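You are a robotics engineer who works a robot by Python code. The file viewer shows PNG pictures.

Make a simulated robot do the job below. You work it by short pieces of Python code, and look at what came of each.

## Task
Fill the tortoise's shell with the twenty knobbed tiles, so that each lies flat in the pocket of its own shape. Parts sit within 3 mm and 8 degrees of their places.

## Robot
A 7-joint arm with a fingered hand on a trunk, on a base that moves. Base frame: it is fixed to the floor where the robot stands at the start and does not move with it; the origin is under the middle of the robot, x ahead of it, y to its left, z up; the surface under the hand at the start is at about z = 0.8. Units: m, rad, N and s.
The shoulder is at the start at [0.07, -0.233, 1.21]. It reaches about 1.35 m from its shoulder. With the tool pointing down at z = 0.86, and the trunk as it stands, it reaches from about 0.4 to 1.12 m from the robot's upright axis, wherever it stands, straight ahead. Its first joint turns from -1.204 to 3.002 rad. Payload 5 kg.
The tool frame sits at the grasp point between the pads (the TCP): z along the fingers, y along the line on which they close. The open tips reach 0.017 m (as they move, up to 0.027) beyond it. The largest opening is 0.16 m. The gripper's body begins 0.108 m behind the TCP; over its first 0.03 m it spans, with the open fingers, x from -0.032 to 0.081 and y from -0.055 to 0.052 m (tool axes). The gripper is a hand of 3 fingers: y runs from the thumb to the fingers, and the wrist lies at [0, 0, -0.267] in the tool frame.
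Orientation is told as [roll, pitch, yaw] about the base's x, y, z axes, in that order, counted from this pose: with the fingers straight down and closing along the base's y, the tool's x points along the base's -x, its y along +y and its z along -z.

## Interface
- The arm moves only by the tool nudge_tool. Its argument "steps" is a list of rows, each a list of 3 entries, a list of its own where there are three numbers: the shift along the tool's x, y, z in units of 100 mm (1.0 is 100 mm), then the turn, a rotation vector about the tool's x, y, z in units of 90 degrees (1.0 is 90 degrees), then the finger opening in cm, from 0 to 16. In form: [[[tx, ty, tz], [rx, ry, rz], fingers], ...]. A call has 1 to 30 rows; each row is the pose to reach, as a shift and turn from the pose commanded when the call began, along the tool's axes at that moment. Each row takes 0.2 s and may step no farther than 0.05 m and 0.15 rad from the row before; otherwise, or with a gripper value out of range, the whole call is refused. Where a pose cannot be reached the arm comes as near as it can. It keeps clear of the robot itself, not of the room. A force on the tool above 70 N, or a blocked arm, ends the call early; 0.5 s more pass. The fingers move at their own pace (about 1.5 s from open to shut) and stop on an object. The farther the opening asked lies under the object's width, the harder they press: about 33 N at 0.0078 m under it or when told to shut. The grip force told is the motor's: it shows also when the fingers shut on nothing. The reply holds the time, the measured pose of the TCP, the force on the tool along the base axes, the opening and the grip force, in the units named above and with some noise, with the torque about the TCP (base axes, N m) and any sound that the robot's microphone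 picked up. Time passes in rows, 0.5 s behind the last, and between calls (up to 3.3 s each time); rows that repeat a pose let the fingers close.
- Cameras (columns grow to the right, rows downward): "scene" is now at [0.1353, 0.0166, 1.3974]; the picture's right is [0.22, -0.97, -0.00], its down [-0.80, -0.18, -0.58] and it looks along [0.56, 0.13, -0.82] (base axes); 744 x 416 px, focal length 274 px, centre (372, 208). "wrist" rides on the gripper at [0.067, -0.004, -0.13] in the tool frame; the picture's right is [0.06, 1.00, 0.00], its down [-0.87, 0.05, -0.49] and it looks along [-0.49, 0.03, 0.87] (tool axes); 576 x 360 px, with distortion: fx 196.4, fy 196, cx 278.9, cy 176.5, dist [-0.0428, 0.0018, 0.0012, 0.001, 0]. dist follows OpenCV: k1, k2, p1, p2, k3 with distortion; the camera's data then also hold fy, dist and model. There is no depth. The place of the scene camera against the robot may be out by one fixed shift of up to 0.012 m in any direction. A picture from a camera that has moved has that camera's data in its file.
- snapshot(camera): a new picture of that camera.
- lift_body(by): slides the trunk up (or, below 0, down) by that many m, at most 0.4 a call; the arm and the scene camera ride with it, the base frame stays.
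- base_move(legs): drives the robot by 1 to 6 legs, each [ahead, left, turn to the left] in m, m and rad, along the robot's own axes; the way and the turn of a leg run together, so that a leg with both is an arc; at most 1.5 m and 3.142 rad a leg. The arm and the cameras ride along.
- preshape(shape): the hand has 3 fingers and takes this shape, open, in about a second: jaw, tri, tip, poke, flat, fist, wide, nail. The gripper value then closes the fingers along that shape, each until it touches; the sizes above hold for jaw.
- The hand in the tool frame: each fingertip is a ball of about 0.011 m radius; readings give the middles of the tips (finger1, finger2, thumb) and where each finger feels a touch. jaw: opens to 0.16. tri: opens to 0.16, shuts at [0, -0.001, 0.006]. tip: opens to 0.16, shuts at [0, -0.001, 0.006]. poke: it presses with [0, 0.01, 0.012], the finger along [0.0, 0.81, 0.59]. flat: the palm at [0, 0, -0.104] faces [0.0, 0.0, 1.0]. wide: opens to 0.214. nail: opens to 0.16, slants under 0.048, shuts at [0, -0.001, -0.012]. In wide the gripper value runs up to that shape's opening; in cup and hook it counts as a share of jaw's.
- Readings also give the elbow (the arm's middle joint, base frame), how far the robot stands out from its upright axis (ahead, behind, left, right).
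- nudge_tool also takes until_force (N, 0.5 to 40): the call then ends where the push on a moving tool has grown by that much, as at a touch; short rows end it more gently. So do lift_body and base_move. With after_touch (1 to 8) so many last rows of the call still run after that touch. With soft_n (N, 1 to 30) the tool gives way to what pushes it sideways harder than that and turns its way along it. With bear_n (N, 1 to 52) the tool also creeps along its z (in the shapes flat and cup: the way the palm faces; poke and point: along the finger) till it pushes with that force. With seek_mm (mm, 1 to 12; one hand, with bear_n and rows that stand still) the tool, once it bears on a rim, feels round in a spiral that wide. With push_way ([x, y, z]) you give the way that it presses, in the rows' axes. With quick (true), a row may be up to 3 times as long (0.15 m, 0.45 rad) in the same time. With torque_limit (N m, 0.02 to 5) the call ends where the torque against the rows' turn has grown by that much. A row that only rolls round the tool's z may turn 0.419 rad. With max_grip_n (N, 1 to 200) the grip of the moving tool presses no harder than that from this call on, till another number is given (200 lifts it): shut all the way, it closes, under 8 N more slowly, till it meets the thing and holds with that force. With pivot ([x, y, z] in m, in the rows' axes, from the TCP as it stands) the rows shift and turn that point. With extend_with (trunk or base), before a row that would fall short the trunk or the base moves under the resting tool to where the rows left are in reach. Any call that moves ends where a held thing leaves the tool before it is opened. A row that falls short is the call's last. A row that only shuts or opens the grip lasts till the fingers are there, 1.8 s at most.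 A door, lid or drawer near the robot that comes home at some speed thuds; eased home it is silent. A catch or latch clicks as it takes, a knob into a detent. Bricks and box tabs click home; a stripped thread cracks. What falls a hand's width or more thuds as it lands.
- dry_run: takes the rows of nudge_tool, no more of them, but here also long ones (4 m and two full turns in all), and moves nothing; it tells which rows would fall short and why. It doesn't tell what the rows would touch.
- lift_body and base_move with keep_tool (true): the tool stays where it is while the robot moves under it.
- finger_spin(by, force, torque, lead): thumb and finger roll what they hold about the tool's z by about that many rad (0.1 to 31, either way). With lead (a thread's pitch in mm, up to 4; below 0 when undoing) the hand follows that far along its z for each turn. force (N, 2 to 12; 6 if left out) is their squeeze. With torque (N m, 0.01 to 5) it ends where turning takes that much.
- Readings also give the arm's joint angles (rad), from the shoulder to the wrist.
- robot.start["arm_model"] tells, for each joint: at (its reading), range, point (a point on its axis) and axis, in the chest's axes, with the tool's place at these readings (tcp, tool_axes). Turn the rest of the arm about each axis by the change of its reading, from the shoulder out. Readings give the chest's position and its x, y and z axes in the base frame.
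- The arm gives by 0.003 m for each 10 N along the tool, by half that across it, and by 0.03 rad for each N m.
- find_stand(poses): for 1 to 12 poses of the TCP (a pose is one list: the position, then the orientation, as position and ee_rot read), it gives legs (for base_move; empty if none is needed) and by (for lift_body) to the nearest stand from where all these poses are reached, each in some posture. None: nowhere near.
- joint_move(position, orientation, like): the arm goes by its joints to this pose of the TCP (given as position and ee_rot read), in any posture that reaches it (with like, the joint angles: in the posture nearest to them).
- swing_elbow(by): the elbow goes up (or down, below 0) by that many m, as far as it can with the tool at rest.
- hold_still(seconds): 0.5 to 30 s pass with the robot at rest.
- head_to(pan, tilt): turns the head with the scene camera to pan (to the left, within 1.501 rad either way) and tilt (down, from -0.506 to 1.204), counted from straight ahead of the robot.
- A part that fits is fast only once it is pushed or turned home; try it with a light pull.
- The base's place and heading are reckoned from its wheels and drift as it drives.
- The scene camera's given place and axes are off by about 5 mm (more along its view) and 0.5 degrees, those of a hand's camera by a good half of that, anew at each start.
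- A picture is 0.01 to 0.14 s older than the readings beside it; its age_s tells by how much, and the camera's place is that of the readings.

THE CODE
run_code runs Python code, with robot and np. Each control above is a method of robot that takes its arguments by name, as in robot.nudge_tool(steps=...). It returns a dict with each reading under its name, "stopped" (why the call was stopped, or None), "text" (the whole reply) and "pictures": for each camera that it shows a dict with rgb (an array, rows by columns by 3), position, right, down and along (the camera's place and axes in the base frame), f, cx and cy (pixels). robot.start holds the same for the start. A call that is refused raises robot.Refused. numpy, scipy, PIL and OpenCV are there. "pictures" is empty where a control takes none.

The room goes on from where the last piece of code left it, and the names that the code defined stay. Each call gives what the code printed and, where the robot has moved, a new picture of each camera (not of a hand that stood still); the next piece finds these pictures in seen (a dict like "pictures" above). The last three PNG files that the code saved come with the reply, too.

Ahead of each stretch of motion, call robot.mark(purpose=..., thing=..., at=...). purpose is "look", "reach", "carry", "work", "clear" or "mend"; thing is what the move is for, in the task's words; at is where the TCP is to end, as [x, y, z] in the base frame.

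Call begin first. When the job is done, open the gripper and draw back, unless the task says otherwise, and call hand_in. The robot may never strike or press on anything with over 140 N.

Request:
begin()

```text
The code runs in /workdir/runs/start0.
clock: 0.0
position: [0.5541, 0.1929, 1.1325]
ee_rot: [0.002, 0.001, 0.0]
wrist_force: [0.3, -0.7, 0.6]
moment: [0.0, 0.02, 0.01]
width: 0.1599
grasp_force: 0.1
shape: jaw
fingertips: [[0.0149, 0.0898, 0.0069], [-0.015, 0.09, 0.0073], [0.0003, -0.0911, 0.0048]]
joint angles: [2.121, 0.08, -1.553, 1.861, -1.461, 0.538, 1.817]
elbow: [0.5499, -0.2414, 1.5026]
trunk travel left (down, up): [-0.6, 0.34]
robot x, y, heading: [0.0035, -0.0002, -0.003]
stands out: [0.647, 0.28, 0.295, 0.321]
chest position: [0.006, -0.0022, 1.2093]
chest axes: [[1.0, 0.0, -0.0042], [0.0, 1.0, 0.0012], [0.0042, -0.0012, 1.0]]
head pan, tilt: [0.227, 0.953]
at 0 s; pictures: scene, wrist
```

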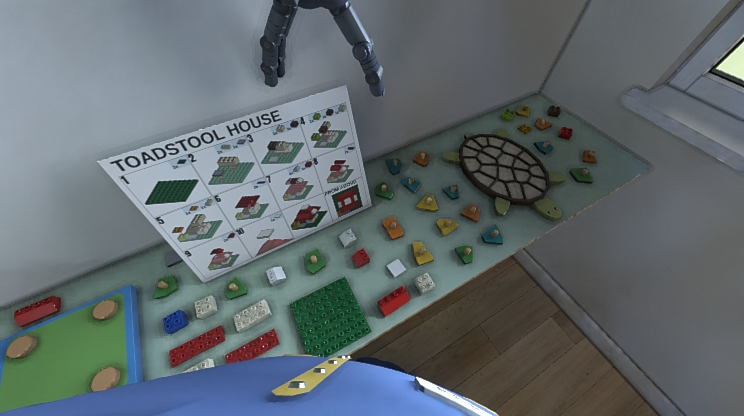

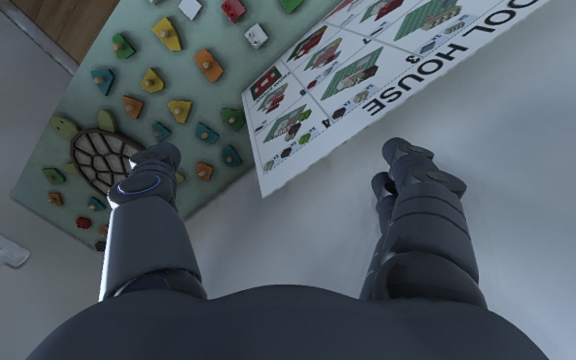

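```python
import numpy as np, cv2, os, json
from PIL import Image
print(robot.start.keys())
for k,v in robot.start.items():
    if k not in('pictures','text'): print(k,v)
for c,p in robot.start['pictures'].items():
    print(c,{k:v for k,v in p.items() if k!='rgb'})
print([m for m in dir(robot) if not m.startswith('_')])
def save(img,name,scale=1,interp=cv2.INTER_CUBIC):
    if scale!=1: img=cv2.resize(img,None,fx=scale,fy=scale,interpolation=interp)
    Image.fromarray(img).save(name)
s=robot.start['pictures']['scene']['rgb']
save(s[80:290,360:670],'a.png',5)
save(s,'b.png',2)
print(os.getcwd())
```

```text
dict_keys(['stopped', 'text', 'clock', 'position', 'ee_rot', 'wrist_force', 'moment', 'width', 'grasp_force', 'shape', 'fingertips', 'joint angles', 'elbow', 'trunk travel left (down, up)', 'robot x, y, heading', 'stands out', 'chest position', 'chest axes', 'head pan, tilt', 'pictures', 'arm_model'])
stopped None
clock 0.0
position [0.5541, 0.1929, 1.1325]
ee_rot [0.002, 0.001, 0.0]
wrist_force [0.3, -0.7, 0.6]
moment [0.0, 0.02, 0.01]
width 0.1599
grasp_force 0.1
shape jaw
fingertips [[0.0149, 0.0898, 0.0069], [-0.015, 0.09, 0.0073], [0.0003, -0.0911, 0.0048]]
joint angles [2.121, 0.08, -1.553, 1.861, -1.461, 0.538, 1.817]
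elbow [0.5499, -0.2414, 1.5026]
trunk travel left (down, up) [-0.6, 0.34]
robot x, y, heading [0.0035, -0.0002, -0.003]
stands out [0.647, 0.28, 0.295, 0.321]
chest position [0.006, -0.0022, 1.2093]
chest axes [[1.0, 0.0, -0.0042], [0.0, 1.0, 0.0012], [0.0042, -0.0012, 1.0]]
head pan, tilt [0.227, 0.953]
arm_model {'at': [2.1197, 0.07941, -1.55352, 1.86122, -1.46049, 0.53704, 1.81654], 'range': [[-1.15192, 2.96706], [-0.40143, 2.56563], [-2.56563, 2.56563], [0.03491, 2.51327], [-1.46608, 1.46608], [-2.00713, 2.00713], [-3.00197, 3.00197]], 'point': [[0.0649, -0.1438, 0.001], [0.0649, -0.2317, 0.0011], [0.2078, -0.245, 0.0894], [0.5434, -0.2384, 0.2974], [0.4954, 0.1842, 0.2757], [0.5428, 0.1959, 0.1951], [0.5432, 0.1958, 0.1401]], 'axis': [[0.0, -1.0, 0.0012], [0.5254, -0.0011, -0.8509], [0.8482, -0.0788, 0.5238], [-0.5265, -0.0162, 0.85], [0.8294, 0.2099, 0.5177], [-0.2437, 0.9699, -0.003], [0.0076, -0.0011, -1.0]], 'slides': [False, False, False, False, False, False, False], 'tcp': [0.5448, 0.1956, -0.0716], 'tool_axes': [[-1.0, -0.0003, -0.0076], [-0.0003, 1.0, -0.0011], [0.0076, -0.0011, -1.0]]}
scene {'position': array([0.1353, 0.0166, 1.3974]), 'right': array([ 0.2247, -0.9744, -0.0022]), 'down': array([-0.797 , -0.1825, -0.5758]), 'along': array([ 0.5607,  0.1311, -0.8176]), 'f': 273.5, 'cx': 372.0, 'cy': 208.0, 'age_s': 0.119}
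wrist {'position': array([0.4879, 0.1886, 1.2626]), 'right': array([-0.0628,  0.998 ,  0.0024]), 'down': array([0.8692, 0.0536, 0.4915]), 'along': array([ 0.4905,  0.0329, -0.8709]), 'f': 196.4, 'cx': 278.9, 'cy': 176.5, 'fy': 196.0, 'dist': array([-0.0428,  0.0018,  0.0012,  0.001 ,  0.    ]), 'model': 'radial', 'age_s': 0.121}
['Refused', 'start']
/workdir/runs/start0
at 0 s; pictures: a.png, b.png
```

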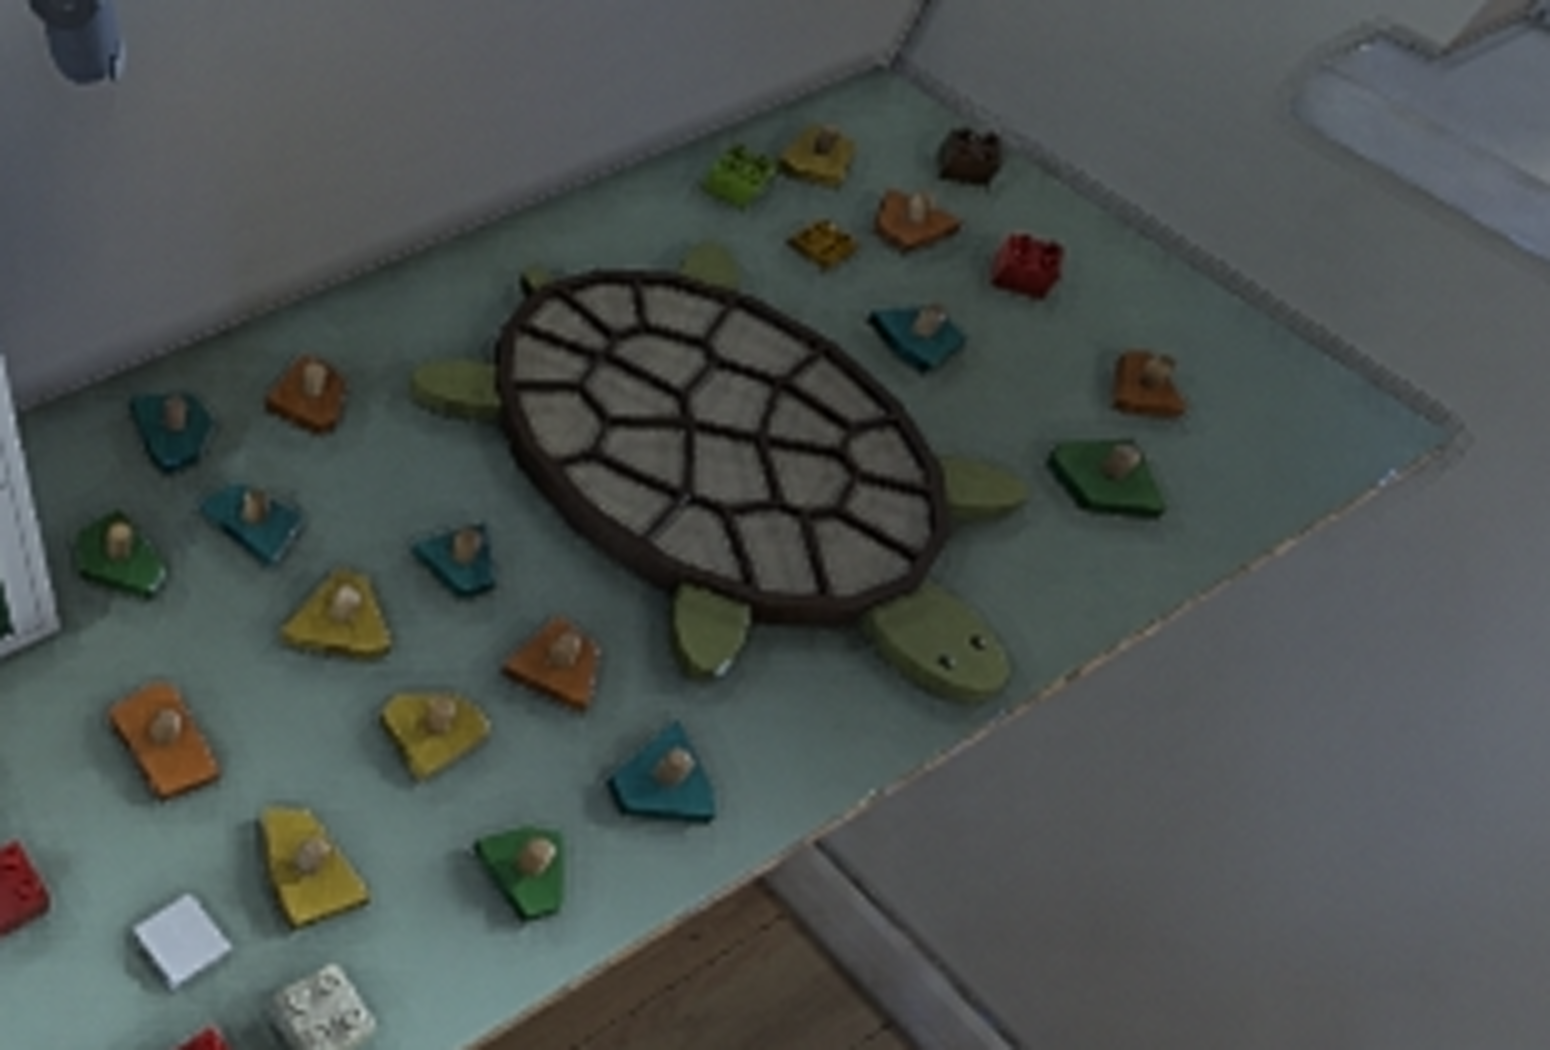

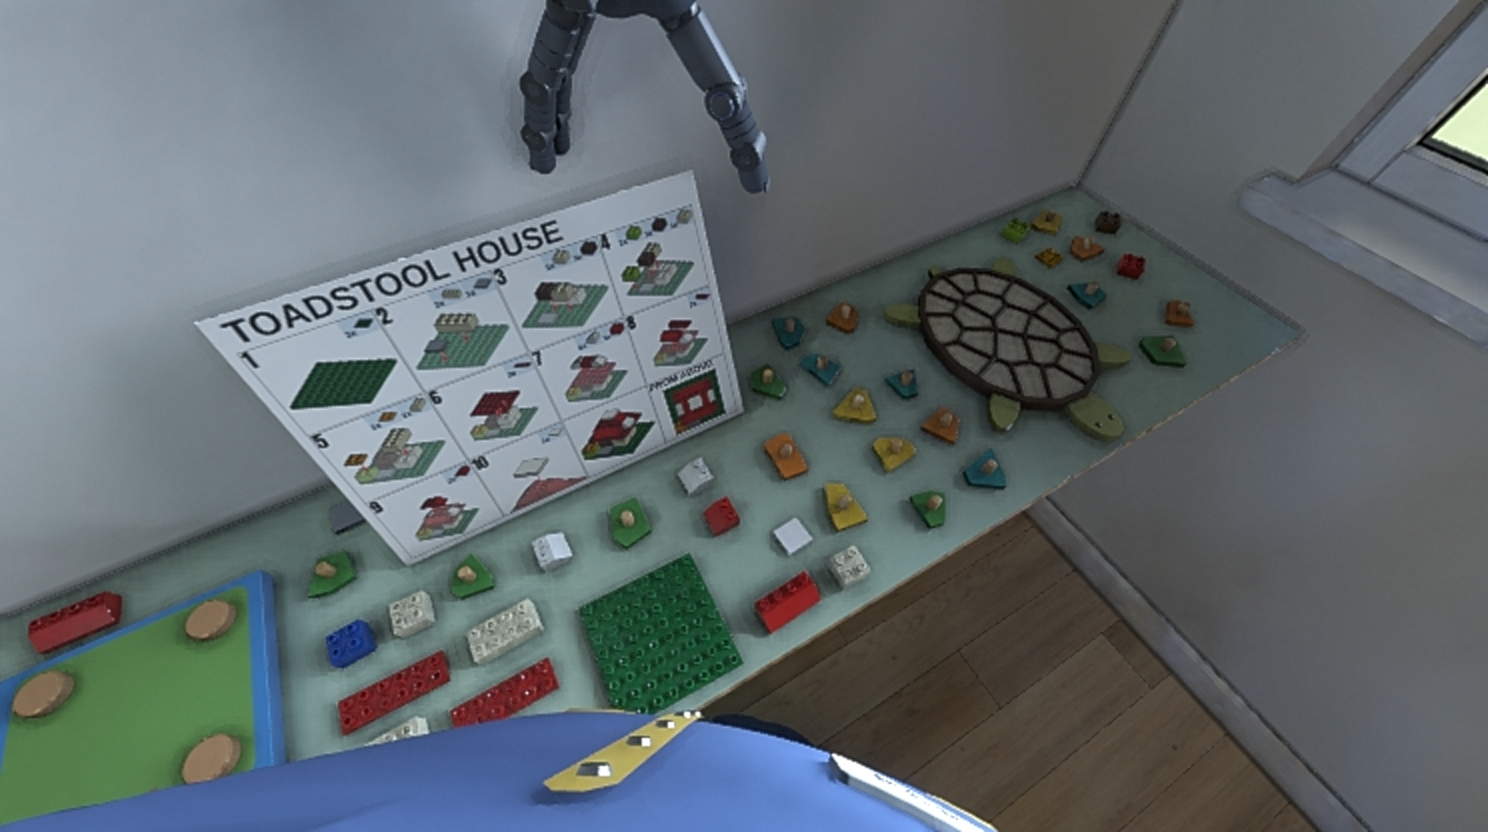

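```python
def cam_R(p): return np.array([p['right'],p['down'],p['along']],float)
def cam_K(p): return np.array([[p['f'],0,p['cx']],[0,p.get('fy',p['f']),p['cy']],[0,0,1.]])
def cam_d(p): return np.array(p['dist'],float) if 'dist' in p else np.zeros(5)
def proj(p,P):
    P=np.asarray(P,float); sh=P.shape[:-1]
    Q=(P.reshape(-1,3)-p['position'])@cam_R(p).T
    z=np.where(Q[:,2]>1e-4,Q[:,2],np.nan)
    x=Q[:,0]/z;y=Q[:,1]/z
    k1,k2,p1,p2,k3=cam_d(p); r2=x*x+y*y
    r2=np.where(r2<8,r2,np.nan)
    f=1+k1*r2+k2*r2**2+k3*r2**3
    xd=x*f+2*p1*x*y+p2*(r2+2*x*x); yd=y*f+p1*(r2+2*y*y)+2*p2*x*y
    return np.stack([p['f']*xd+p['cx'],p.get('fy',p['f'])*yd+p['cy']],-1).reshape(sh+(2,))
def ray(p,uv):
    uv=np.asarray(uv,float); sh=uv.shape[:-1]
    n=cv2.undistortPointsIter(uv.reshape(-1,1,2),cam_K(p),cam_d(p),None,None,(3,50,1e-9)).reshape(-1,2)
    d=np.c_[n,np.ones(len(n))]@cam_R(p)
    return (d/np.linalg.norm(d,axis=1,keepdims=True)).reshape(sh+(3,))
def onz(p,uv,z):
    d=ray(p,uv); t=(z-p['position'][2])/d[...,2]
    return p['position']+d*t[...,None]
def ortho(p,x0,x1,y0,y1,z,res,img=None,interp=cv2.INTER_CUBIC):
    # rows: x decreasing ; cols: y decreasing
    xs=np.arange(x1,x0,-res); ys=np.arange(y1,y0,-res)
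    X,Y=np.meshgrid(xs,ys,indexing='ij')
    uv=np.nan_to_num(proj(p,np.stack([X,Y,np.full_like(X,z)],-1)),nan=-10).astype(np.float32)
    return cv2.remap(p['rgb'] if img is None else img,uv[...,0],uv[...,1],interp)
def grid(img,x0,x1,y0,y1,res,step=0.1):
    img=img.copy()
    for x in np.arange(np.ceil(x0/step)*step,x1,step):
        r=int((x1-x)/res); cv2.line(img,(0,r),(img.shape[1],r),(255,255,0),1); cv2.putText(img,'%.2f'%x,(2,r-2),0,0.45,(255,255,0),1)
    for y in np.arange(np.ceil(y0/step)*step,y1,step):
        c=int((y1-y)/res); cv2.line(img,(c,0),(c,img.shape[0]),(255,255,0),1); cv2.putText(img,'%.2f'%y,(c+2,12),0,0.45,(255,255,0),1)
    return img
S0=robot.start['pictures']['scene'];W0=robot.start['pictures']['wrist']
b=(0.0,1.15,-0.85,0.7)
save(grid(ortho(S0,*b,0.8,0.001),*b,0.001),'a.png')
save(grid(ortho(W0,*b,0.8,0.001),*b,0.001),'b.png')
```

```text
at 0 s; pictures: a.png, b.png
```

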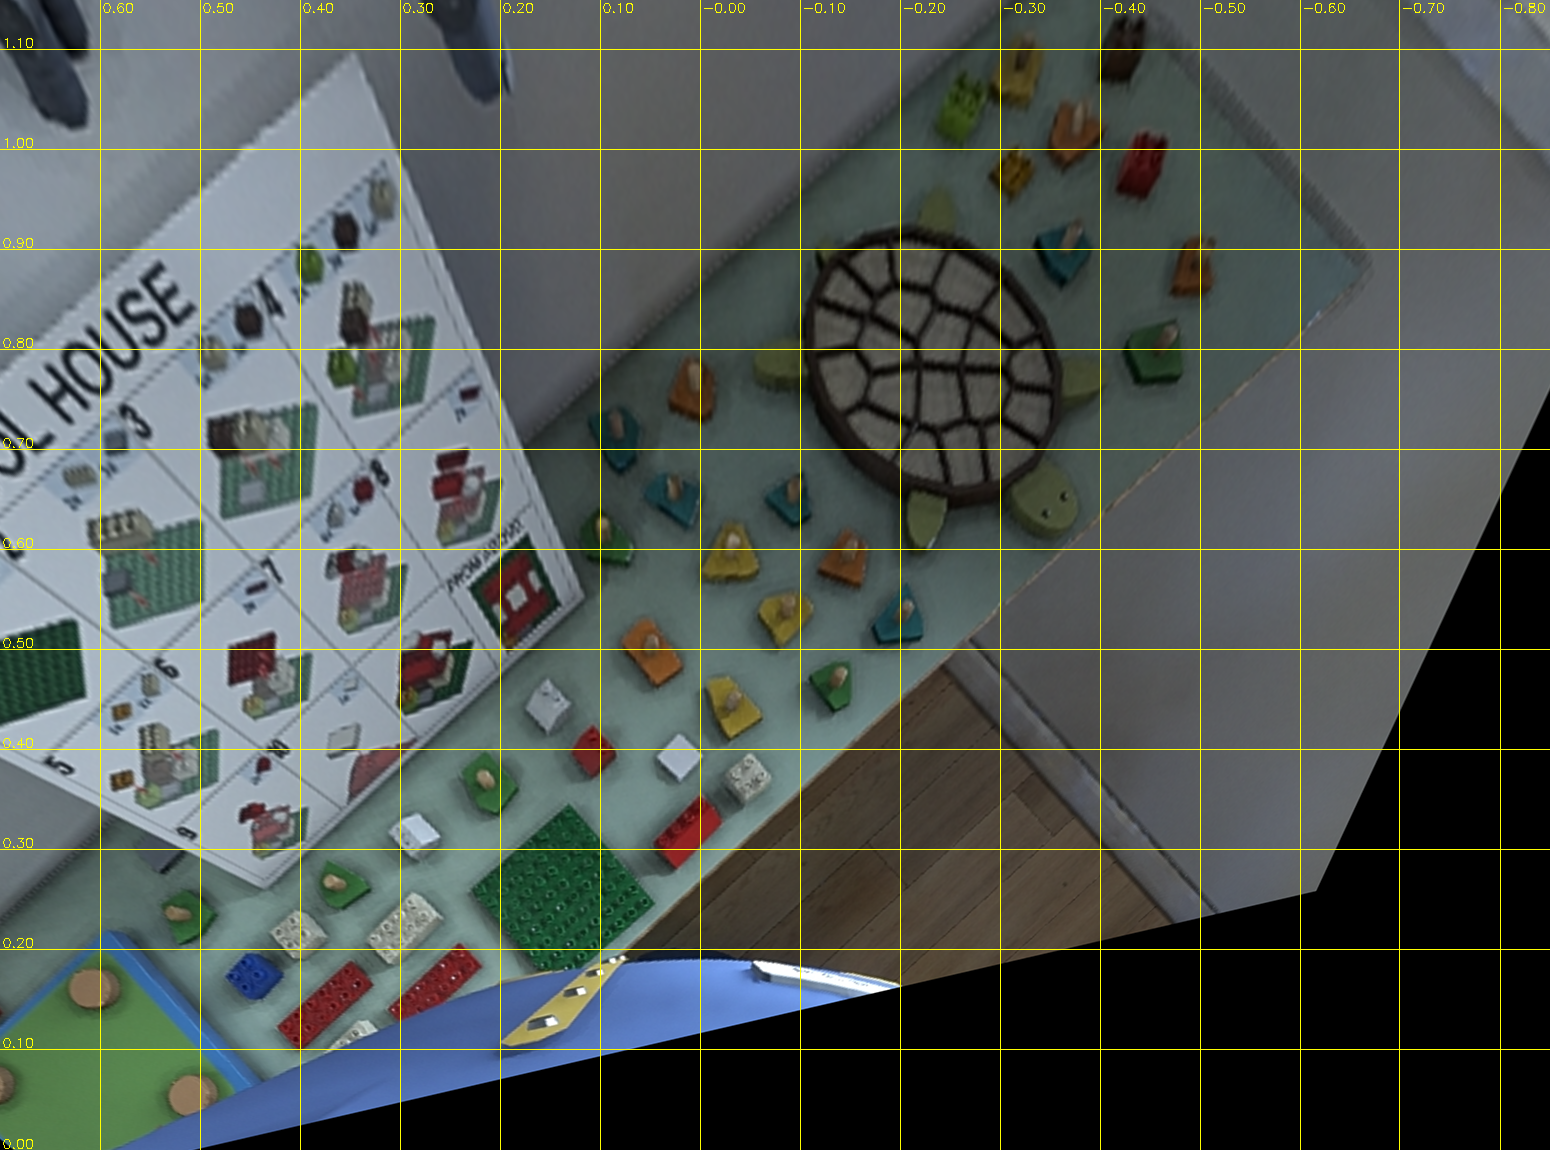

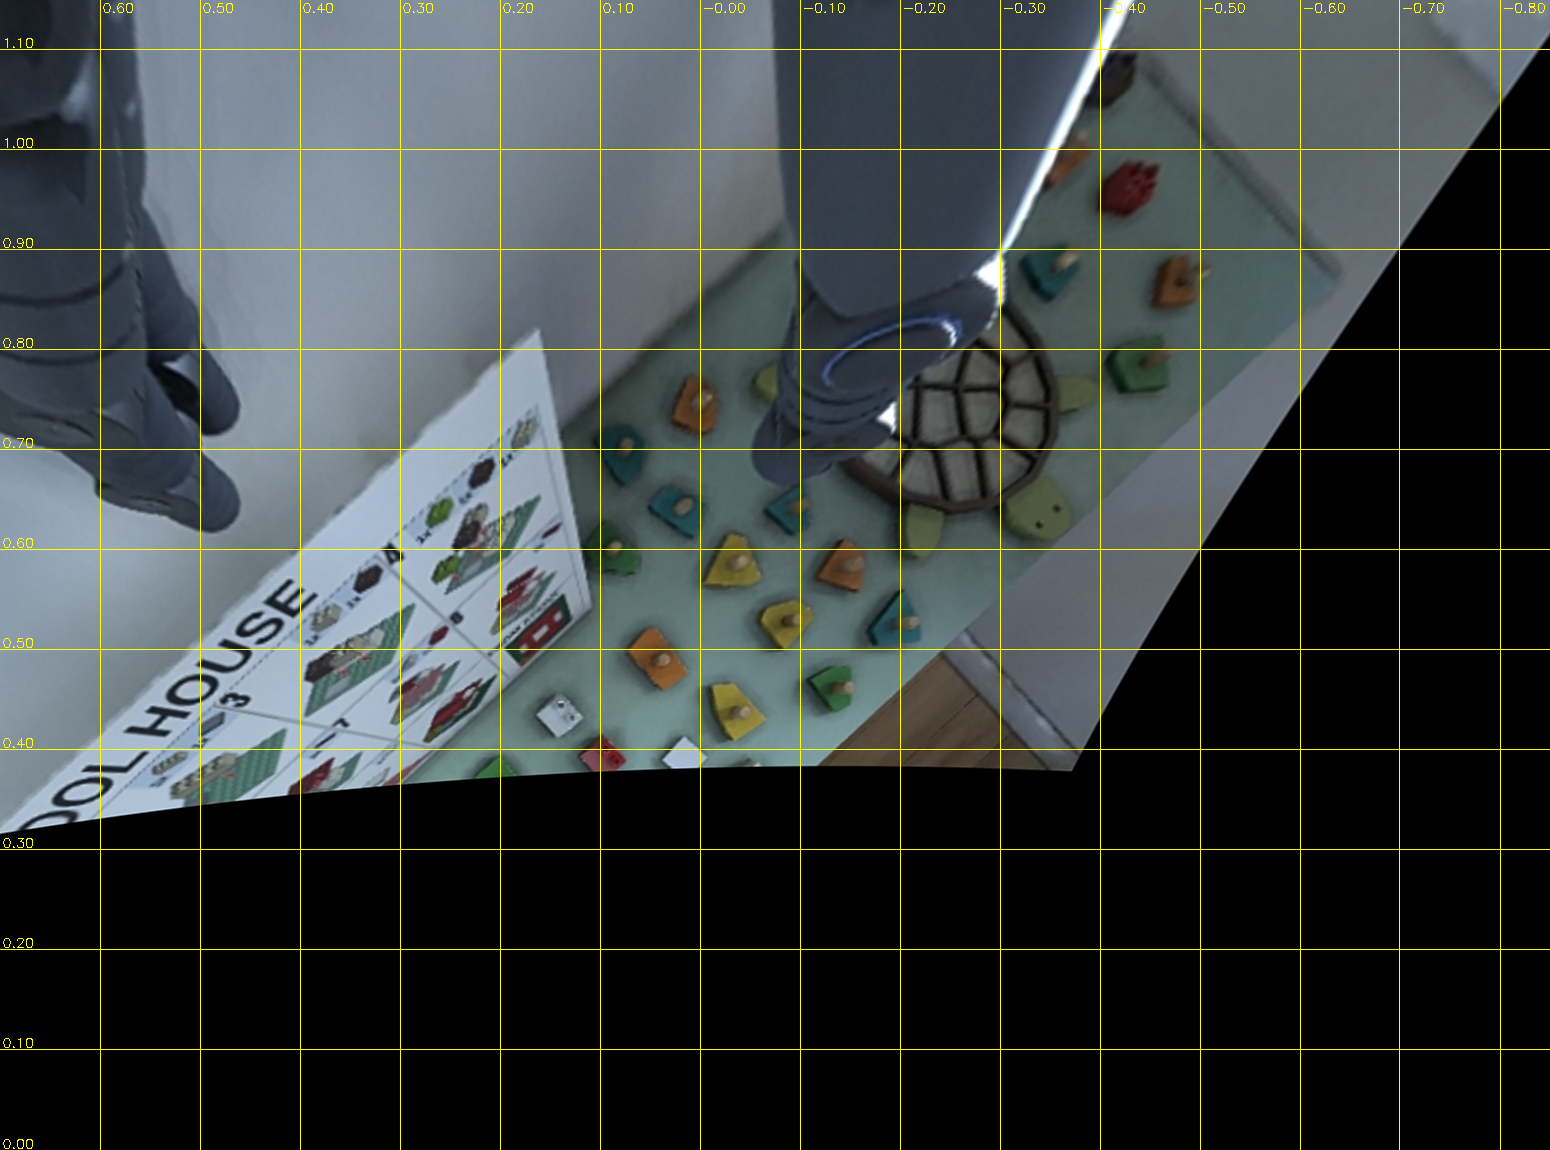

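```python
import time
print(os.cpu_count())
def snap(cam,n=1):
    ps=[];rs=[]
    for i in range(n):
        r=robot.snapshot(camera=cam); ps.append(r['pictures'][cam]); rs.append(r)
    p=dict(ps[-1]); p['f32']=np.mean([q['rgb'].astype(np.float32) for q in ps],0)
    p['rgb']=np.clip(p['f32']+.5,0,255).astype(np.uint8)
    return p,ps,rs
t=time.time()
Sa,ps,rs=snap('scene',8)
print(time.time()-t)
print(rs[-1]['text'])
print([ (q['position'],q['along']) for q in ps])
print(np.std([q['rgb'].astype(float) for q in ps],0).mean())
Wa,ps,rs=snap('wrist',8)
print([ (q['position'],q['along']) for q in ps])
print([ (r.get('position'),r.get('ee_rot')) for r in rs])
print(np.std([q['rgb'].astype(float) for q in ps],0).mean())
def gam(img,g=0.6,k=1.0): return (255*np.clip(k*(img/255.)**g,0,1)).astype(np.uint8)
save(gam(Sa['rgb'][80:290,360:670],0.8,1.3),'a.png',5)
for P in [(1.075,-0.315,0.83),(0.235,0.51,0.83),(0.26,0.36,0.83),(0.365,0.21,0.83),(0.46,-0.13,0.83),(0.785,-0.23,0.83)]:
    for yaw in [0,0.75]:
        r=robot.find_stand(poses=[list(P)+[0,0,yaw]])
        print(P,yaw,r['text'])
```

```text
2
3.932835578918457
taken
[(array([0.1353, 0.0166, 1.3974]), array([ 0.5607,  0.1311, -0.8176])), (array([0.1353, 0.0166, 1.3974]), array([ 0.5607,  0.1311, -0.8176])), (array([0.1353, 0.0166, 1.3974]), array([ 0.5607,  0.1311, -0.8176])), (array([0.1353, 0.0166, 1.3974]), array([ 0.5607,  0.1311, -0.8176])), (array([0.1353, 0.0166, 1.3974]), array([ 0.5607,  0.1311, -0.8176])), (array([0.1353, 0.0166, 1.3974]), array([ 0.5607,  0.1311, -0.8176])), (array([0.1353, 0.0166, 1.3974]), array([ 0.5607,  0.1311, -0.8176])), (array([0.1353, 0.0166, 1.3974]), array([ 0.5607,  0.1311, -0.8176]))]
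0.6955680153863234
[(array([0.4879, 0.1886, 1.2626]), array([ 0.4905,  0.0329, -0.8709])), (array([0.4879, 0.1886, 1.2626]), array([ 0.4905,  0.0329, -0.8709])), (array([0.4879, 0.1886, 1.2626]), array([ 0.4905,  0.0329, -0.8709])), (array([0.4879, 0.1886, 1.2626]), array([ 0.4905,  0.0329, -0.8709])), (array([0.4879, 0.1886, 1.2626]), array([ 0.4905,  0.0329, -0.8709])), (array([0.4879, 0.1886, 1.2626]), array([ 0.4905,  0.0329, -0.8709])), (array([0.4879, 0.1886, 1.2626]), array([ 0.4905,  0.0329, -0.8709])), (array([0.4879, 0.1886, 1.2626]), array([ 0.4905,  0.0329, -0.8709]))]
[(None, None), (None, None), (None, None), (None, None), (None, None), (None, None), (None, None), (None, None)]
5.140431788568814
(1.075, -0.315, 0.83) 0 legs: [[0.15, 0.0, 0.0]]
by: 0.0
(1.075, -0.315, 0.83) 0.75 legs: [[0.15, 0.0, 0.0]]
by: 0.0
(0.235, 0.51, 0.83) 0 legs: [[-0.075, 0.15, 0.0]]
by: 0.0
(0.235, 0.51, 0.83) 0.75 legs: [[-0.075, 0.15, 0.0]]
by: 0.0
(0.26, 0.36, 0.83) 0 legs: [[0.0, 0.075, 0.0]]
by: 0.0
(0.26, 0.36, 0.83) 0.75 legs: [[0.0, 0.075, 0.0]]
by: 0.0
(0.365, 0.21, 0.83) 0 legs: []
by: 0.0
(0.365, 0.21, 0.83) 0.75 legs: []
by: 0.0
(0.46, -0.13, 0.83) 0 legs: []
by: 0.0
(0.46, -0.13, 0.83) 0.75 legs: []
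by: 0.0
(0.785, -0.23, 0.83) 0 legs: []
by: 0.0
(0.785, -0.23, 0.83) 0.75 legs: []
by: 0.0
at 0 s; pictures: scene, wrist, a.png
```

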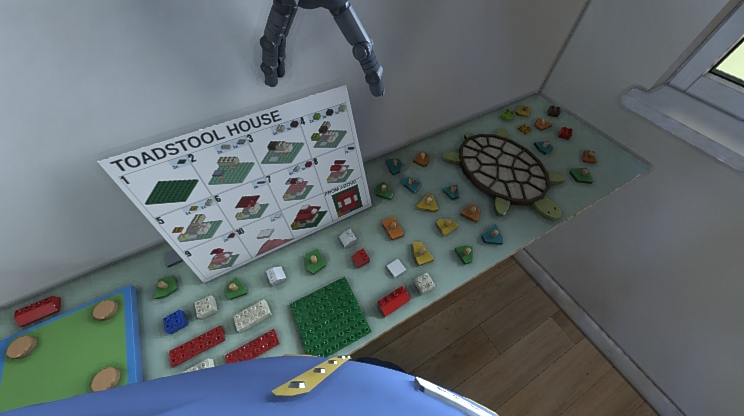

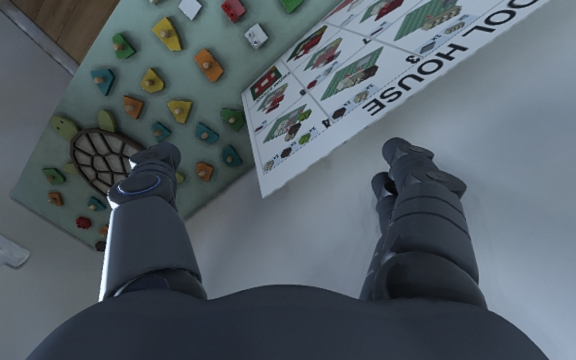

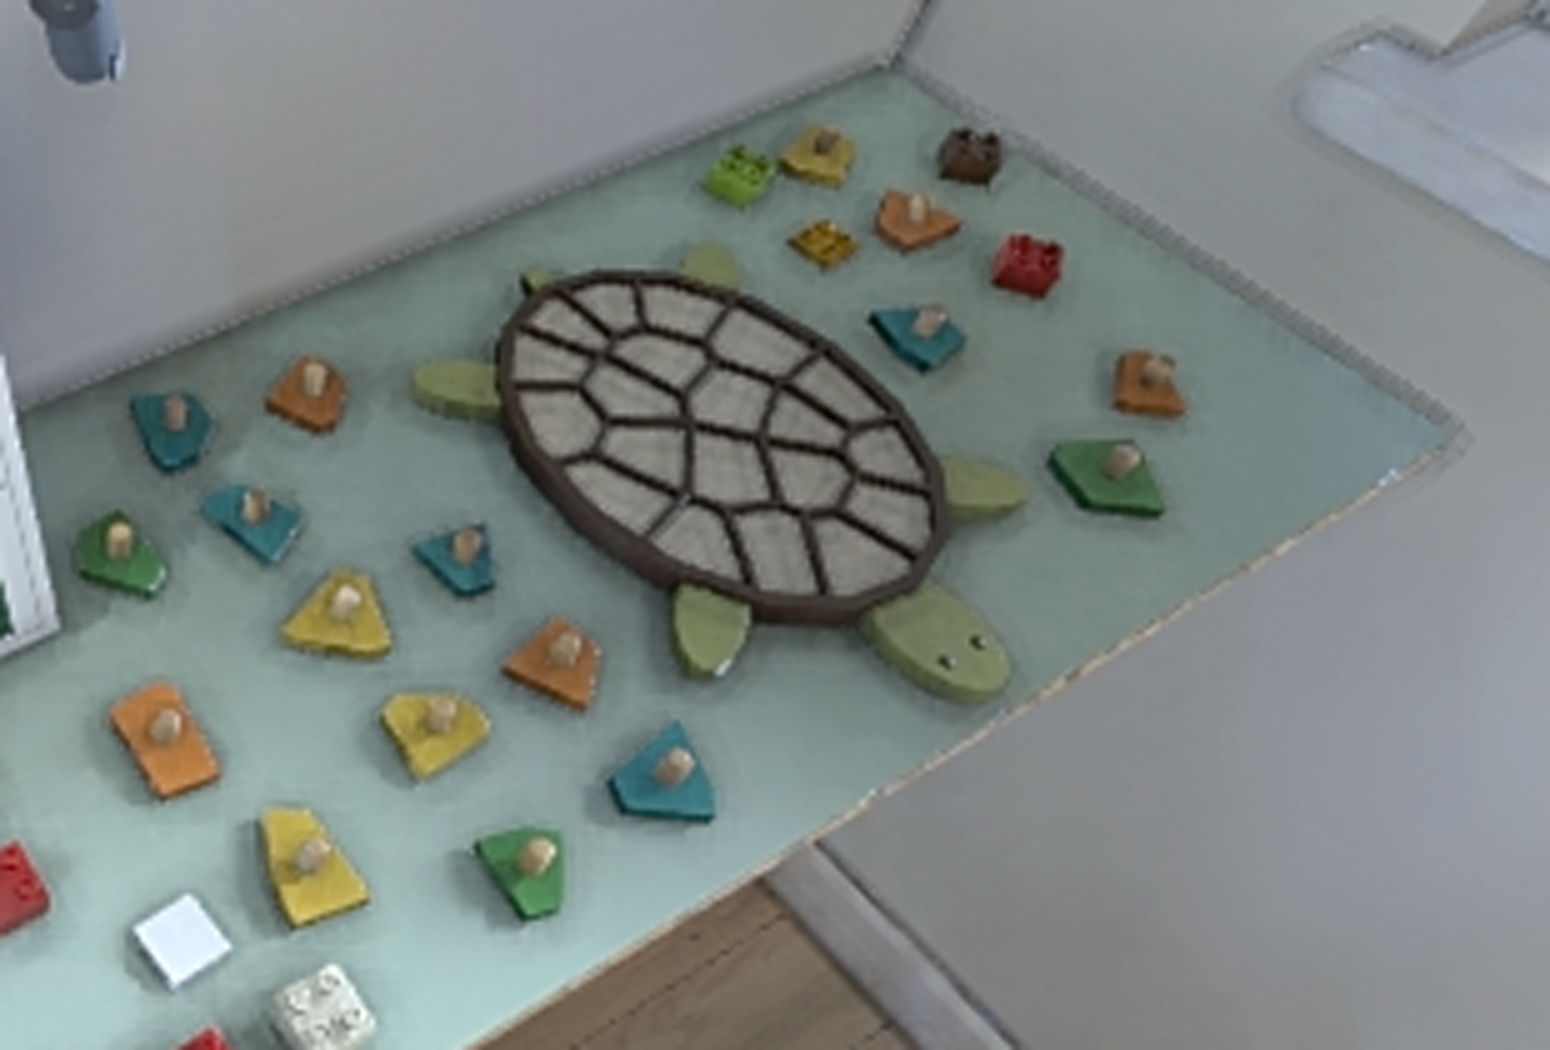

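```python
from scipy.spatial.transform import Rotation as Rot
from scipy.optimize import least_squares
AM=robot.start['arm_model']
R_down=np.diag([-1.,1,-1])
def R_of(rpy): return Rot.from_euler('xyz',rpy).as_matrix()@R_down
def rpy_of(R): return Rot.from_matrix(R@R_down.T).as_euler('xyz')
def fk(q):
    R=np.eye(3);t=np.zeros(3);pts=[];axs=[]
    for i in range(7):
        a=np.array(AM['axis'][i]);a=a/np.linalg.norm(a);p=np.array(AM['point'][i])
        pts.append(R@p+t);axs.append(R@a)
        Ri=Rot.from_rotvec(a*(q[i]-AM['at'][i])).as_matrix()
        t=t+R@(p-Ri@p);R=R@Ri
    return R@np.array(AM['tcp'])+t,R@np.array(AM['tool_axes']).T,np.array(pts),np.array(axs)
q0=np.array(robot.start['joint angles'])
p,R,pts,axs=fk(q0)
C=np.array(robot.start['chest axes']).T;cp=np.array(robot.start['chest position'])
print(C@p+cp, rpy_of(C@R)); print(pts@C.T+cp)
p,R,pts,axs=fk(np.zeros(7));print(p,R);print(pts.round(3));print(axs.round(3))
def tri(obs):
    A=np.zeros((3,3));b=np.zeros(3)
    for p,uv in obs:
        d=ray(p,uv);M=np.eye(3)-np.outer(d,d);A+=M;b+=M@p['position']
    X=np.linalg.solve(A,b)
    return X,[np.round(proj(p,X)-uv,1) for p,uv in obs]
save(gam(Wa['rgb'][0:260,0:330],0.8,1.3),'a.png',5)
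Rt=R_of(robot.start['ee_rot']);print(Rt.T@(W0['position']-robot.start['position']), cam_R(W0)@Rt)
```

```text
[0.55056924 0.19324995 1.13665979] [ 0.00030976 -0.00391297 -0.00084641]
[[ 0.0709042  -0.1460012   1.20985486]
 [ 0.07090463 -0.23390132  1.20984938]
 [ 0.21405461 -0.24740638  1.29771527]
 [ 0.5502522  -0.24128929  1.50476955]
 [ 0.50236635  0.18137493  1.48407983]
 [ 0.5495525   0.19317513  1.40336805]
 [ 0.5497497   0.19315243  1.34836634]]
[ 0.07067531 -0.23354079 -1.34560877] [[ 8.09421504e-05  9.99991702e-01  4.22756273e-03]
 [ 1.00002792e+00 -6.66067882e-05 -1.41207748e-03]
 [-1.41207712e-03  4.22981900e-03 -1.00001955e+00]]
[[ 6.500e-02 -1.440e-01  1.000e-03]
 [ 6.500e-02 -2.320e-01  1.000e-03]
 [ 6.600e-02 -2.320e-01 -1.670e-01]
 [ 1.050e-01 -2.320e-01 -5.600e-01]
 [ 6.900e-02 -2.330e-01 -9.850e-01]
 [ 6.900e-02 -2.330e-01 -1.079e+00]
 [ 7.000e-02 -2.330e-01 -1.134e+00]]
[[ 0.    -1.     0.001]
 [-1.    -0.    -0.004]
 [ 0.004 -0.001 -1.   ]
 [-0.    -1.     0.001]
 [-1.     0.    -0.004]
 [ 0.    -1.     0.001]
 [ 0.004 -0.001 -1.   ]]
[ 0.06633007 -0.00403992 -0.13004207] [[ 6.28023686e-02  9.98002678e-01 -3.41195467e-04]
 [-8.68708065e-01  5.45846301e-02 -4.92260769e-01]
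 [-4.91370655e-01  3.11591172e-02  8.70473124e-01]]
at 0 s; pictures: a.png
```

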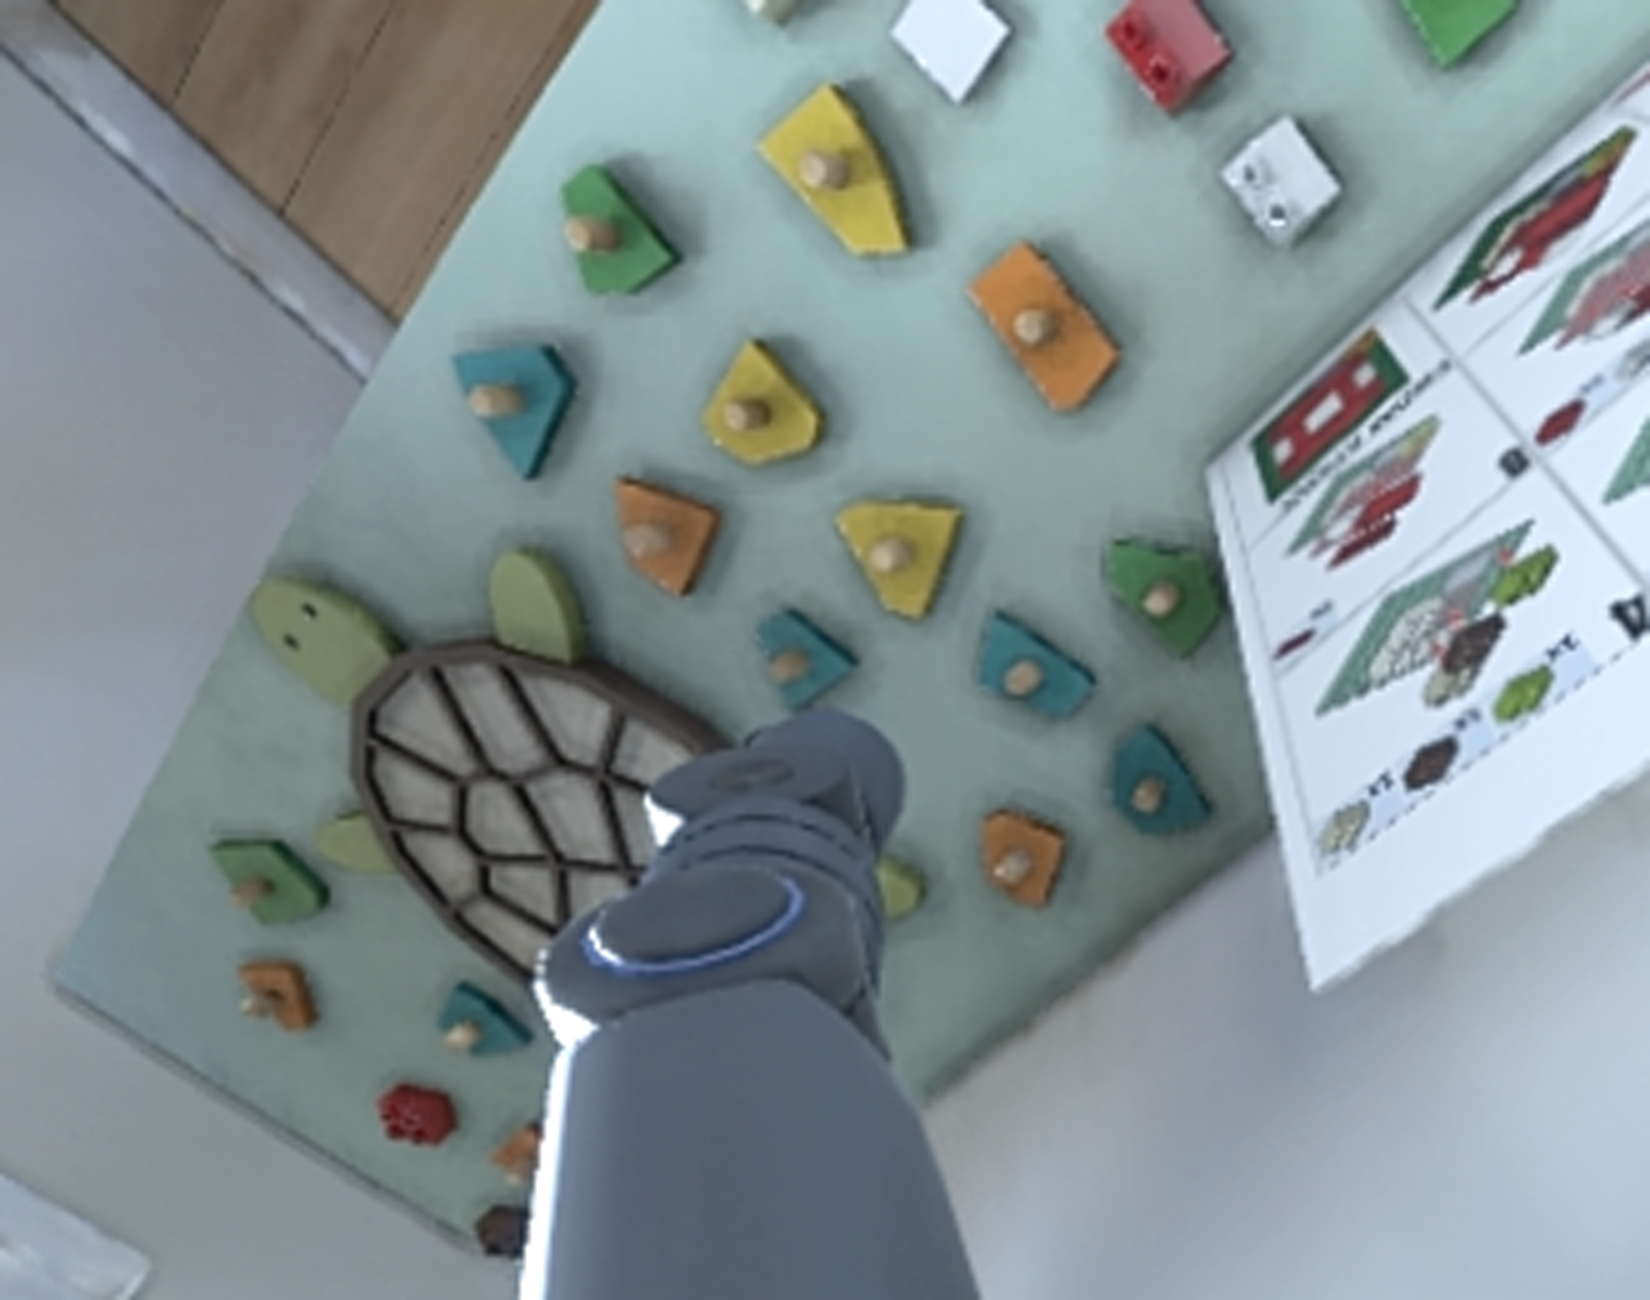

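```python
def sp(x,y): return np.array([360+(x+.5)/5-.5,80+(y+.5)/5-.5])
def wp(x,y): return np.array([(x+.5)/5-.5,(y+.5)/5-.5])
pairs={'white':(sp(192,895),wp(960,100)),'corner':(sp(1455,425),wp(55,985)),'posterBR':(sp(57,632),wp(1207,467)),'posterTR':(np.array([346,85.5]),wp(1315,992)),
'eye1':(sp(946,661),wp(309,611)),'eye2':(sp(977,641),wp(291,640)),'kO':(sp(168,722),wp(1033,328)),'kY':(sp(316,852),wp(816,170)),'kG':(sp(541,853),wp(580,232)),'kT':(sp(680,762),wp(485,400)),
'tealtip':(sp(678,722),wp(530,478)),'shelljn':(sp(808,512),wp(497,778)),'skirt':(sp(815,843),wp(393,325))}
for k,(a,b) in pairs.items():
    X,e=tri([(Sa,a),(Wa,b)]);print(k,X.round(4),e)
for n,uv in dict(front1=sp(470,1048),front2=sp(1455,425),back1=sp(20,412),back2=sp(890,65),back0=(0,307)).items():
    print(n,onz(Sa,np.array(uv,float),0.805).round(3))
for uv in [sp(765,880),(700,416)]: print(onz(Sa,np.array(uv,float),0.0).round(3))
```

```text
white [0.4141 0.0193 0.8049] [array([ 0.1, -0.1]), array([ 0.1, -0.1])]
corner [ 0.8888 -0.669   0.7893] [array([-2.2,  2.1]), array([-2. ,  1.9])]
posterBR [0.5403 0.1131 0.816 ] [array([ 0.3, -0.1]), array([ 0.4, -0.2])]
posterTR [0.6051 0.1785 1.1027] [array([-0.8,  0.6]), array([-1.5,  1.2])]
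eye1 [ 0.6271 -0.3375  0.8063] [array([-1.5,  1.2]), array([-1.6,  1.2])]
eye2 [ 0.6421 -0.3536  0.8077] [array([-1.7,  1.4]), array([-1.9,  1.4])]
kO [0.4913 0.0468 0.827 ] [array([-0.,  0.]), array([-0.1,  0.1])]
kY [ 0.4406 -0.0329  0.8209] [array([-0.,  0.]), array([-0.,  0.])]
kG [ 0.4637 -0.1344  0.8187] [array([-0.4,  0.3]), array([-0.5,  0.4])]
kT [ 0.5275 -0.1978  0.8182] [array([-1. ,  0.7]), array([-1.1,  0.8])]
tealtip [ 0.562  -0.203   0.8017] [array([-1.2,  0.9]), array([-1.4,  1. ])]
shelljn [ 0.7147 -0.2742  0.8063] [array([-1.8,  1.7]), array([-2.1,  1.8])]
skirt [ 0.5039 -0.2611  0.7947] [array([-4.3,  2.7]), array([-4.9,  2.8])]
front1 [ 0.37  -0.111  0.805]
front2 [ 0.88  -0.66   0.805]
back1 [0.701 0.174 0.805]
back2 [ 1.198 -0.376  0.805]
back0 [0.116 0.822 0.805]
[ 0.953 -0.594  0.   ]
[ 0.384 -1.29   0.   ]
at 0 s; pictures: none, as the robot has not moved
```

```python
U=np.array([0.670,-0.742,0]);U/=np.linalg.norm(U);V=np.array([-U[1],U[0],0])
class St: pass
st=St(); st.p=np.array(robot.start['position']); st.R=R_of(robot.start['ee_rot']); st.w=16.0; st.last=robot.start
def Ryaw(y): return R_of([0,0,y])
def row(p,R,w,p0=None,R0=None):
    p0=st.p if p0 is None else p0; R0=st.R if R0 is None else R0
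    return [ (R0.T@(np.asarray(p)-p0)*10).tolist(), (Rot.from_matrix(R0.T@R).as_rotvec()/(np.pi/2)).tolist(), float(w)]
for P in [(0.46,-0.13,0.83),(0.785,-0.23,0.83),(0.71,0.085,0.83)]:
  for yaw in [-2.8,-2.0,-1,0,1,2.0,2.8]:
    rows=[row((0.55,-0.05,1.1),Ryaw(yaw/3),4),row((P[0],P[1],0.95),Ryaw(yaw*2/3),4),row(P,Ryaw(yaw),4)]
    r=robot.dry_run(steps=rows)
    print(P,yaw,r['text'].replace('\n',' | '))
print(r.keys())
```

```text
(0.46, -0.13, 0.83) -2.8 would fall short: row 2, 3 (row 2: joint 5, 7 at its end (1 is at the shoulder); short by 0.128 m and 0.628 rad; another posture of the arm reaches the last pose; with extend_with the robot looks for a place from which the rows are in reach) | fingertips at the last pose, as now bent (base frame): [[0.504, -0.209, 0.825], [0.476, -0.219, 0.825], [0.429, -0.043, 0.827]]
(0.46, -0.13, 0.83) -2.0 would fall short: row 2, 3 (row 2: joint 7 at its end (1 is at the shoulder); short by 0.046 m and 0.157 rad; another posture of the arm reaches the last pose; with extend_with the robot looks for a place from which the rows are in reach) | fingertips at the last pose, as now bent (base frame): [[0.548, -0.153, 0.825], [0.535, -0.181, 0.825], [0.376, -0.091, 0.827]]
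(0.46, -0.13, 0.83) -1 every row is in reach | fingertips at the last pose, as now bent (base frame): [[0.527, -0.068, 0.825], [0.543, -0.094, 0.825], [0.382, -0.179, 0.827]]
(0.46, -0.13, 0.83) 0 every row is in reach | fingertips at the last pose, as now bent (base frame): [[0.445, -0.04, 0.825], [0.475, -0.04, 0.825], [0.46, -0.222, 0.827]]
(0.46, -0.13, 0.83) 1 every row is in reach | fingertips at the last pose, as now bent (base frame): [[0.376, -0.094, 0.825], [0.392, -0.068, 0.825], [0.537, -0.179, 0.827]]
(0.46, -0.13, 0.83) 2.0 every row is in reach | fingertips at the last pose, as now bent (base frame): [[0.384, -0.181, 0.825], [0.371, -0.153, 0.825], [0.543, -0.091, 0.827]]
(0.46, -0.13, 0.83) 2.8 would fall short: row 3 (row 3: joint 3, 4 at its end (1 is at the shoulder); short by 0.06 m and 0.471 rad; another posture of the arm reaches the last pose; with extend_with the robot looks for a place from which the rows are in reach) | fingertips at the last pose, as now bent (base frame): [[0.444, -0.219, 0.825], [0.415, -0.209, 0.825], [0.49, -0.043, 0.827]]
(0.785, -0.23, 0.83) -2.8 would fall short: row 3 (row 3: joint 5, 7 at its end (1 is at the shoulder); short by 0.106 m and 0.82 rad; another posture of the arm reaches the last pose; with extend_with the robot looks for a place from which the rows are in reach) | fingertips at the last pose, as now bent (base frame): [[0.829, -0.309, 0.826], [0.801, -0.319, 0.826], [0.754, -0.143, 0.827]]
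(0.785, -0.23, 0.83) -2.0 every row is in reach | fingertips at the last pose, as now bent (base frame): [[0.873, -0.253, 0.826], [0.86, -0.281, 0.826], [0.701, -0.191, 0.827]]
(0.785, -0.23, 0.83) -1 every row is in reach | fingertips at the last pose, as now bent (base frame): [[0.852, -0.168, 0.825], [0.868, -0.193, 0.826], [0.707, -0.279, 0.828]]
(0.785, -0.23, 0.83) 0 every row is in reach | fingertips at the last pose, as now bent (base frame): [[0.77, -0.139, 0.825], [0.8, -0.139, 0.825], [0.785, -0.321, 0.828]]
(0.785, -0.23, 0.83) 1 every row is in reach | fingertips at the last pose, as now bent (base frame): [[0.701, -0.194, 0.825], [0.717, -0.168, 0.825], [0.862, -0.279, 0.828]]
(0.785, -0.23, 0.83) 2.0 every row is in reach | fingertips at the last pose, as now bent (base frame): [[0.709, -0.281, 0.826], [0.697, -0.253, 0.825], [0.868, -0.191, 0.828]]
(0.785, -0.23, 0.83) 2.8 every row is in reach | fingertips at the last pose, as now bent (base frame): [[0.769, -0.319, 0.826], [0.74, -0.309, 0.826], [0.815, -0.143, 0.827]]
(0.71, 0.085, 0.83) -2.8 would fall short: row 2, 3 (row 2: joint 5, 7 at its end (1 is at the shoulder); short by 0.13 m and 0.471 rad; another posture of the arm reaches the last pose; with extend_with the robot looks for a place from which the rows are in reach) | fingertips at the last pose, as now bent (base frame): [[0.754, 0.006, 0.825], [0.726, -0.004, 0.825], [0.679, 0.172, 0.827]]
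(0.71, 0.085, 0.83) -2.0 would fall short: row 3 (row 3: joint 5, 7 at its end (1 is at the shoulder); short by 0.084 m and 0.471 rad; another posture of the arm reaches the last pose; with extend_with the robot looks for a place from which the rows are in reach) | fingertips at the last pose, as now bent (base frame): [[0.798, 0.062, 0.825], [0.785, 0.034, 0.825], [0.626, 0.124, 0.827]]
(0.71, 0.085, 0.83) -1 every row is in reach | fingertips at the last pose, as now bent (base frame): [[0.777, 0.147, 0.825], [0.793, 0.122, 0.825], [0.632, 0.036, 0.827]]
(0.71, 0.085, 0.83) 0 every row is in reach | fingertips at the last pose, as now bent (base frame): [[0.694, 0.175, 0.825], [0.724, 0.175, 0.825], [0.71, -0.007, 0.827]]
(0.71, 0.085, 0.83) 1 every row is in reach | fingertips at the last pose, as now bent (base frame): [[0.626, 0.121, 0.825], [0.642, 0.147, 0.825], [0.787, 0.036, 0.827]]
(0.71, 0.085, 0.83) 2.0 every row is in reach | fingertips at the last pose, as now bent (base frame): [[0.634, 0.034, 0.825], [0.621, 0.062, 0.825], [0.793, 0.124, 0.827]]
(0.71, 0.085, 0.83) 2.8 every row is in reach | fingertips at the last pose, as now bent (base frame): [[0.694, -0.004, 0.825], [0.665, 0.006, 0.825], [0.74, 0.172, 0.827]]
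dict_keys(['stopped', 'text', 'every row is in reach', 'fingertips at the last pose, as now bent (base frame)', 'pictures'])
at 0 s; pictures: scene, wrist
```

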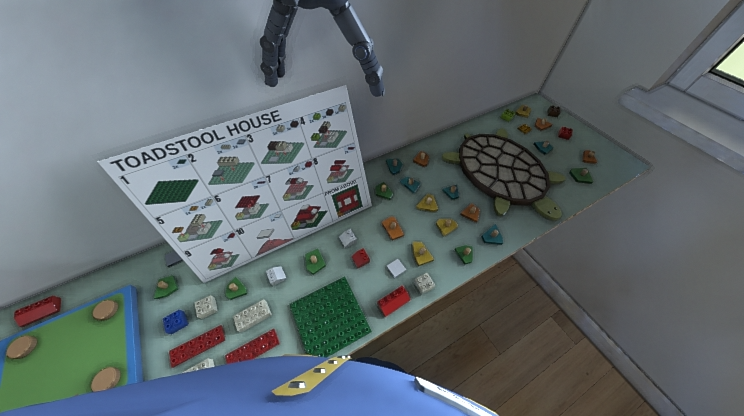

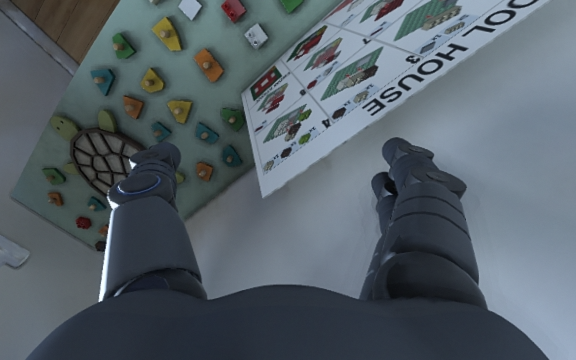

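```python
b=(0.62,1.12,-0.55,-0.05);res=0.0004
save(gam(ortho(Sa,*b,0.808,res),0.8,1.35),'a.png')
b=(0.38,0.82,-0.26,0.16);res=0.0004
save(gam(ortho(Sa,*b,0.808,res),0.8,1.2),'b.png')
```

```text
at 0 s; pictures: a.png, b.png
```

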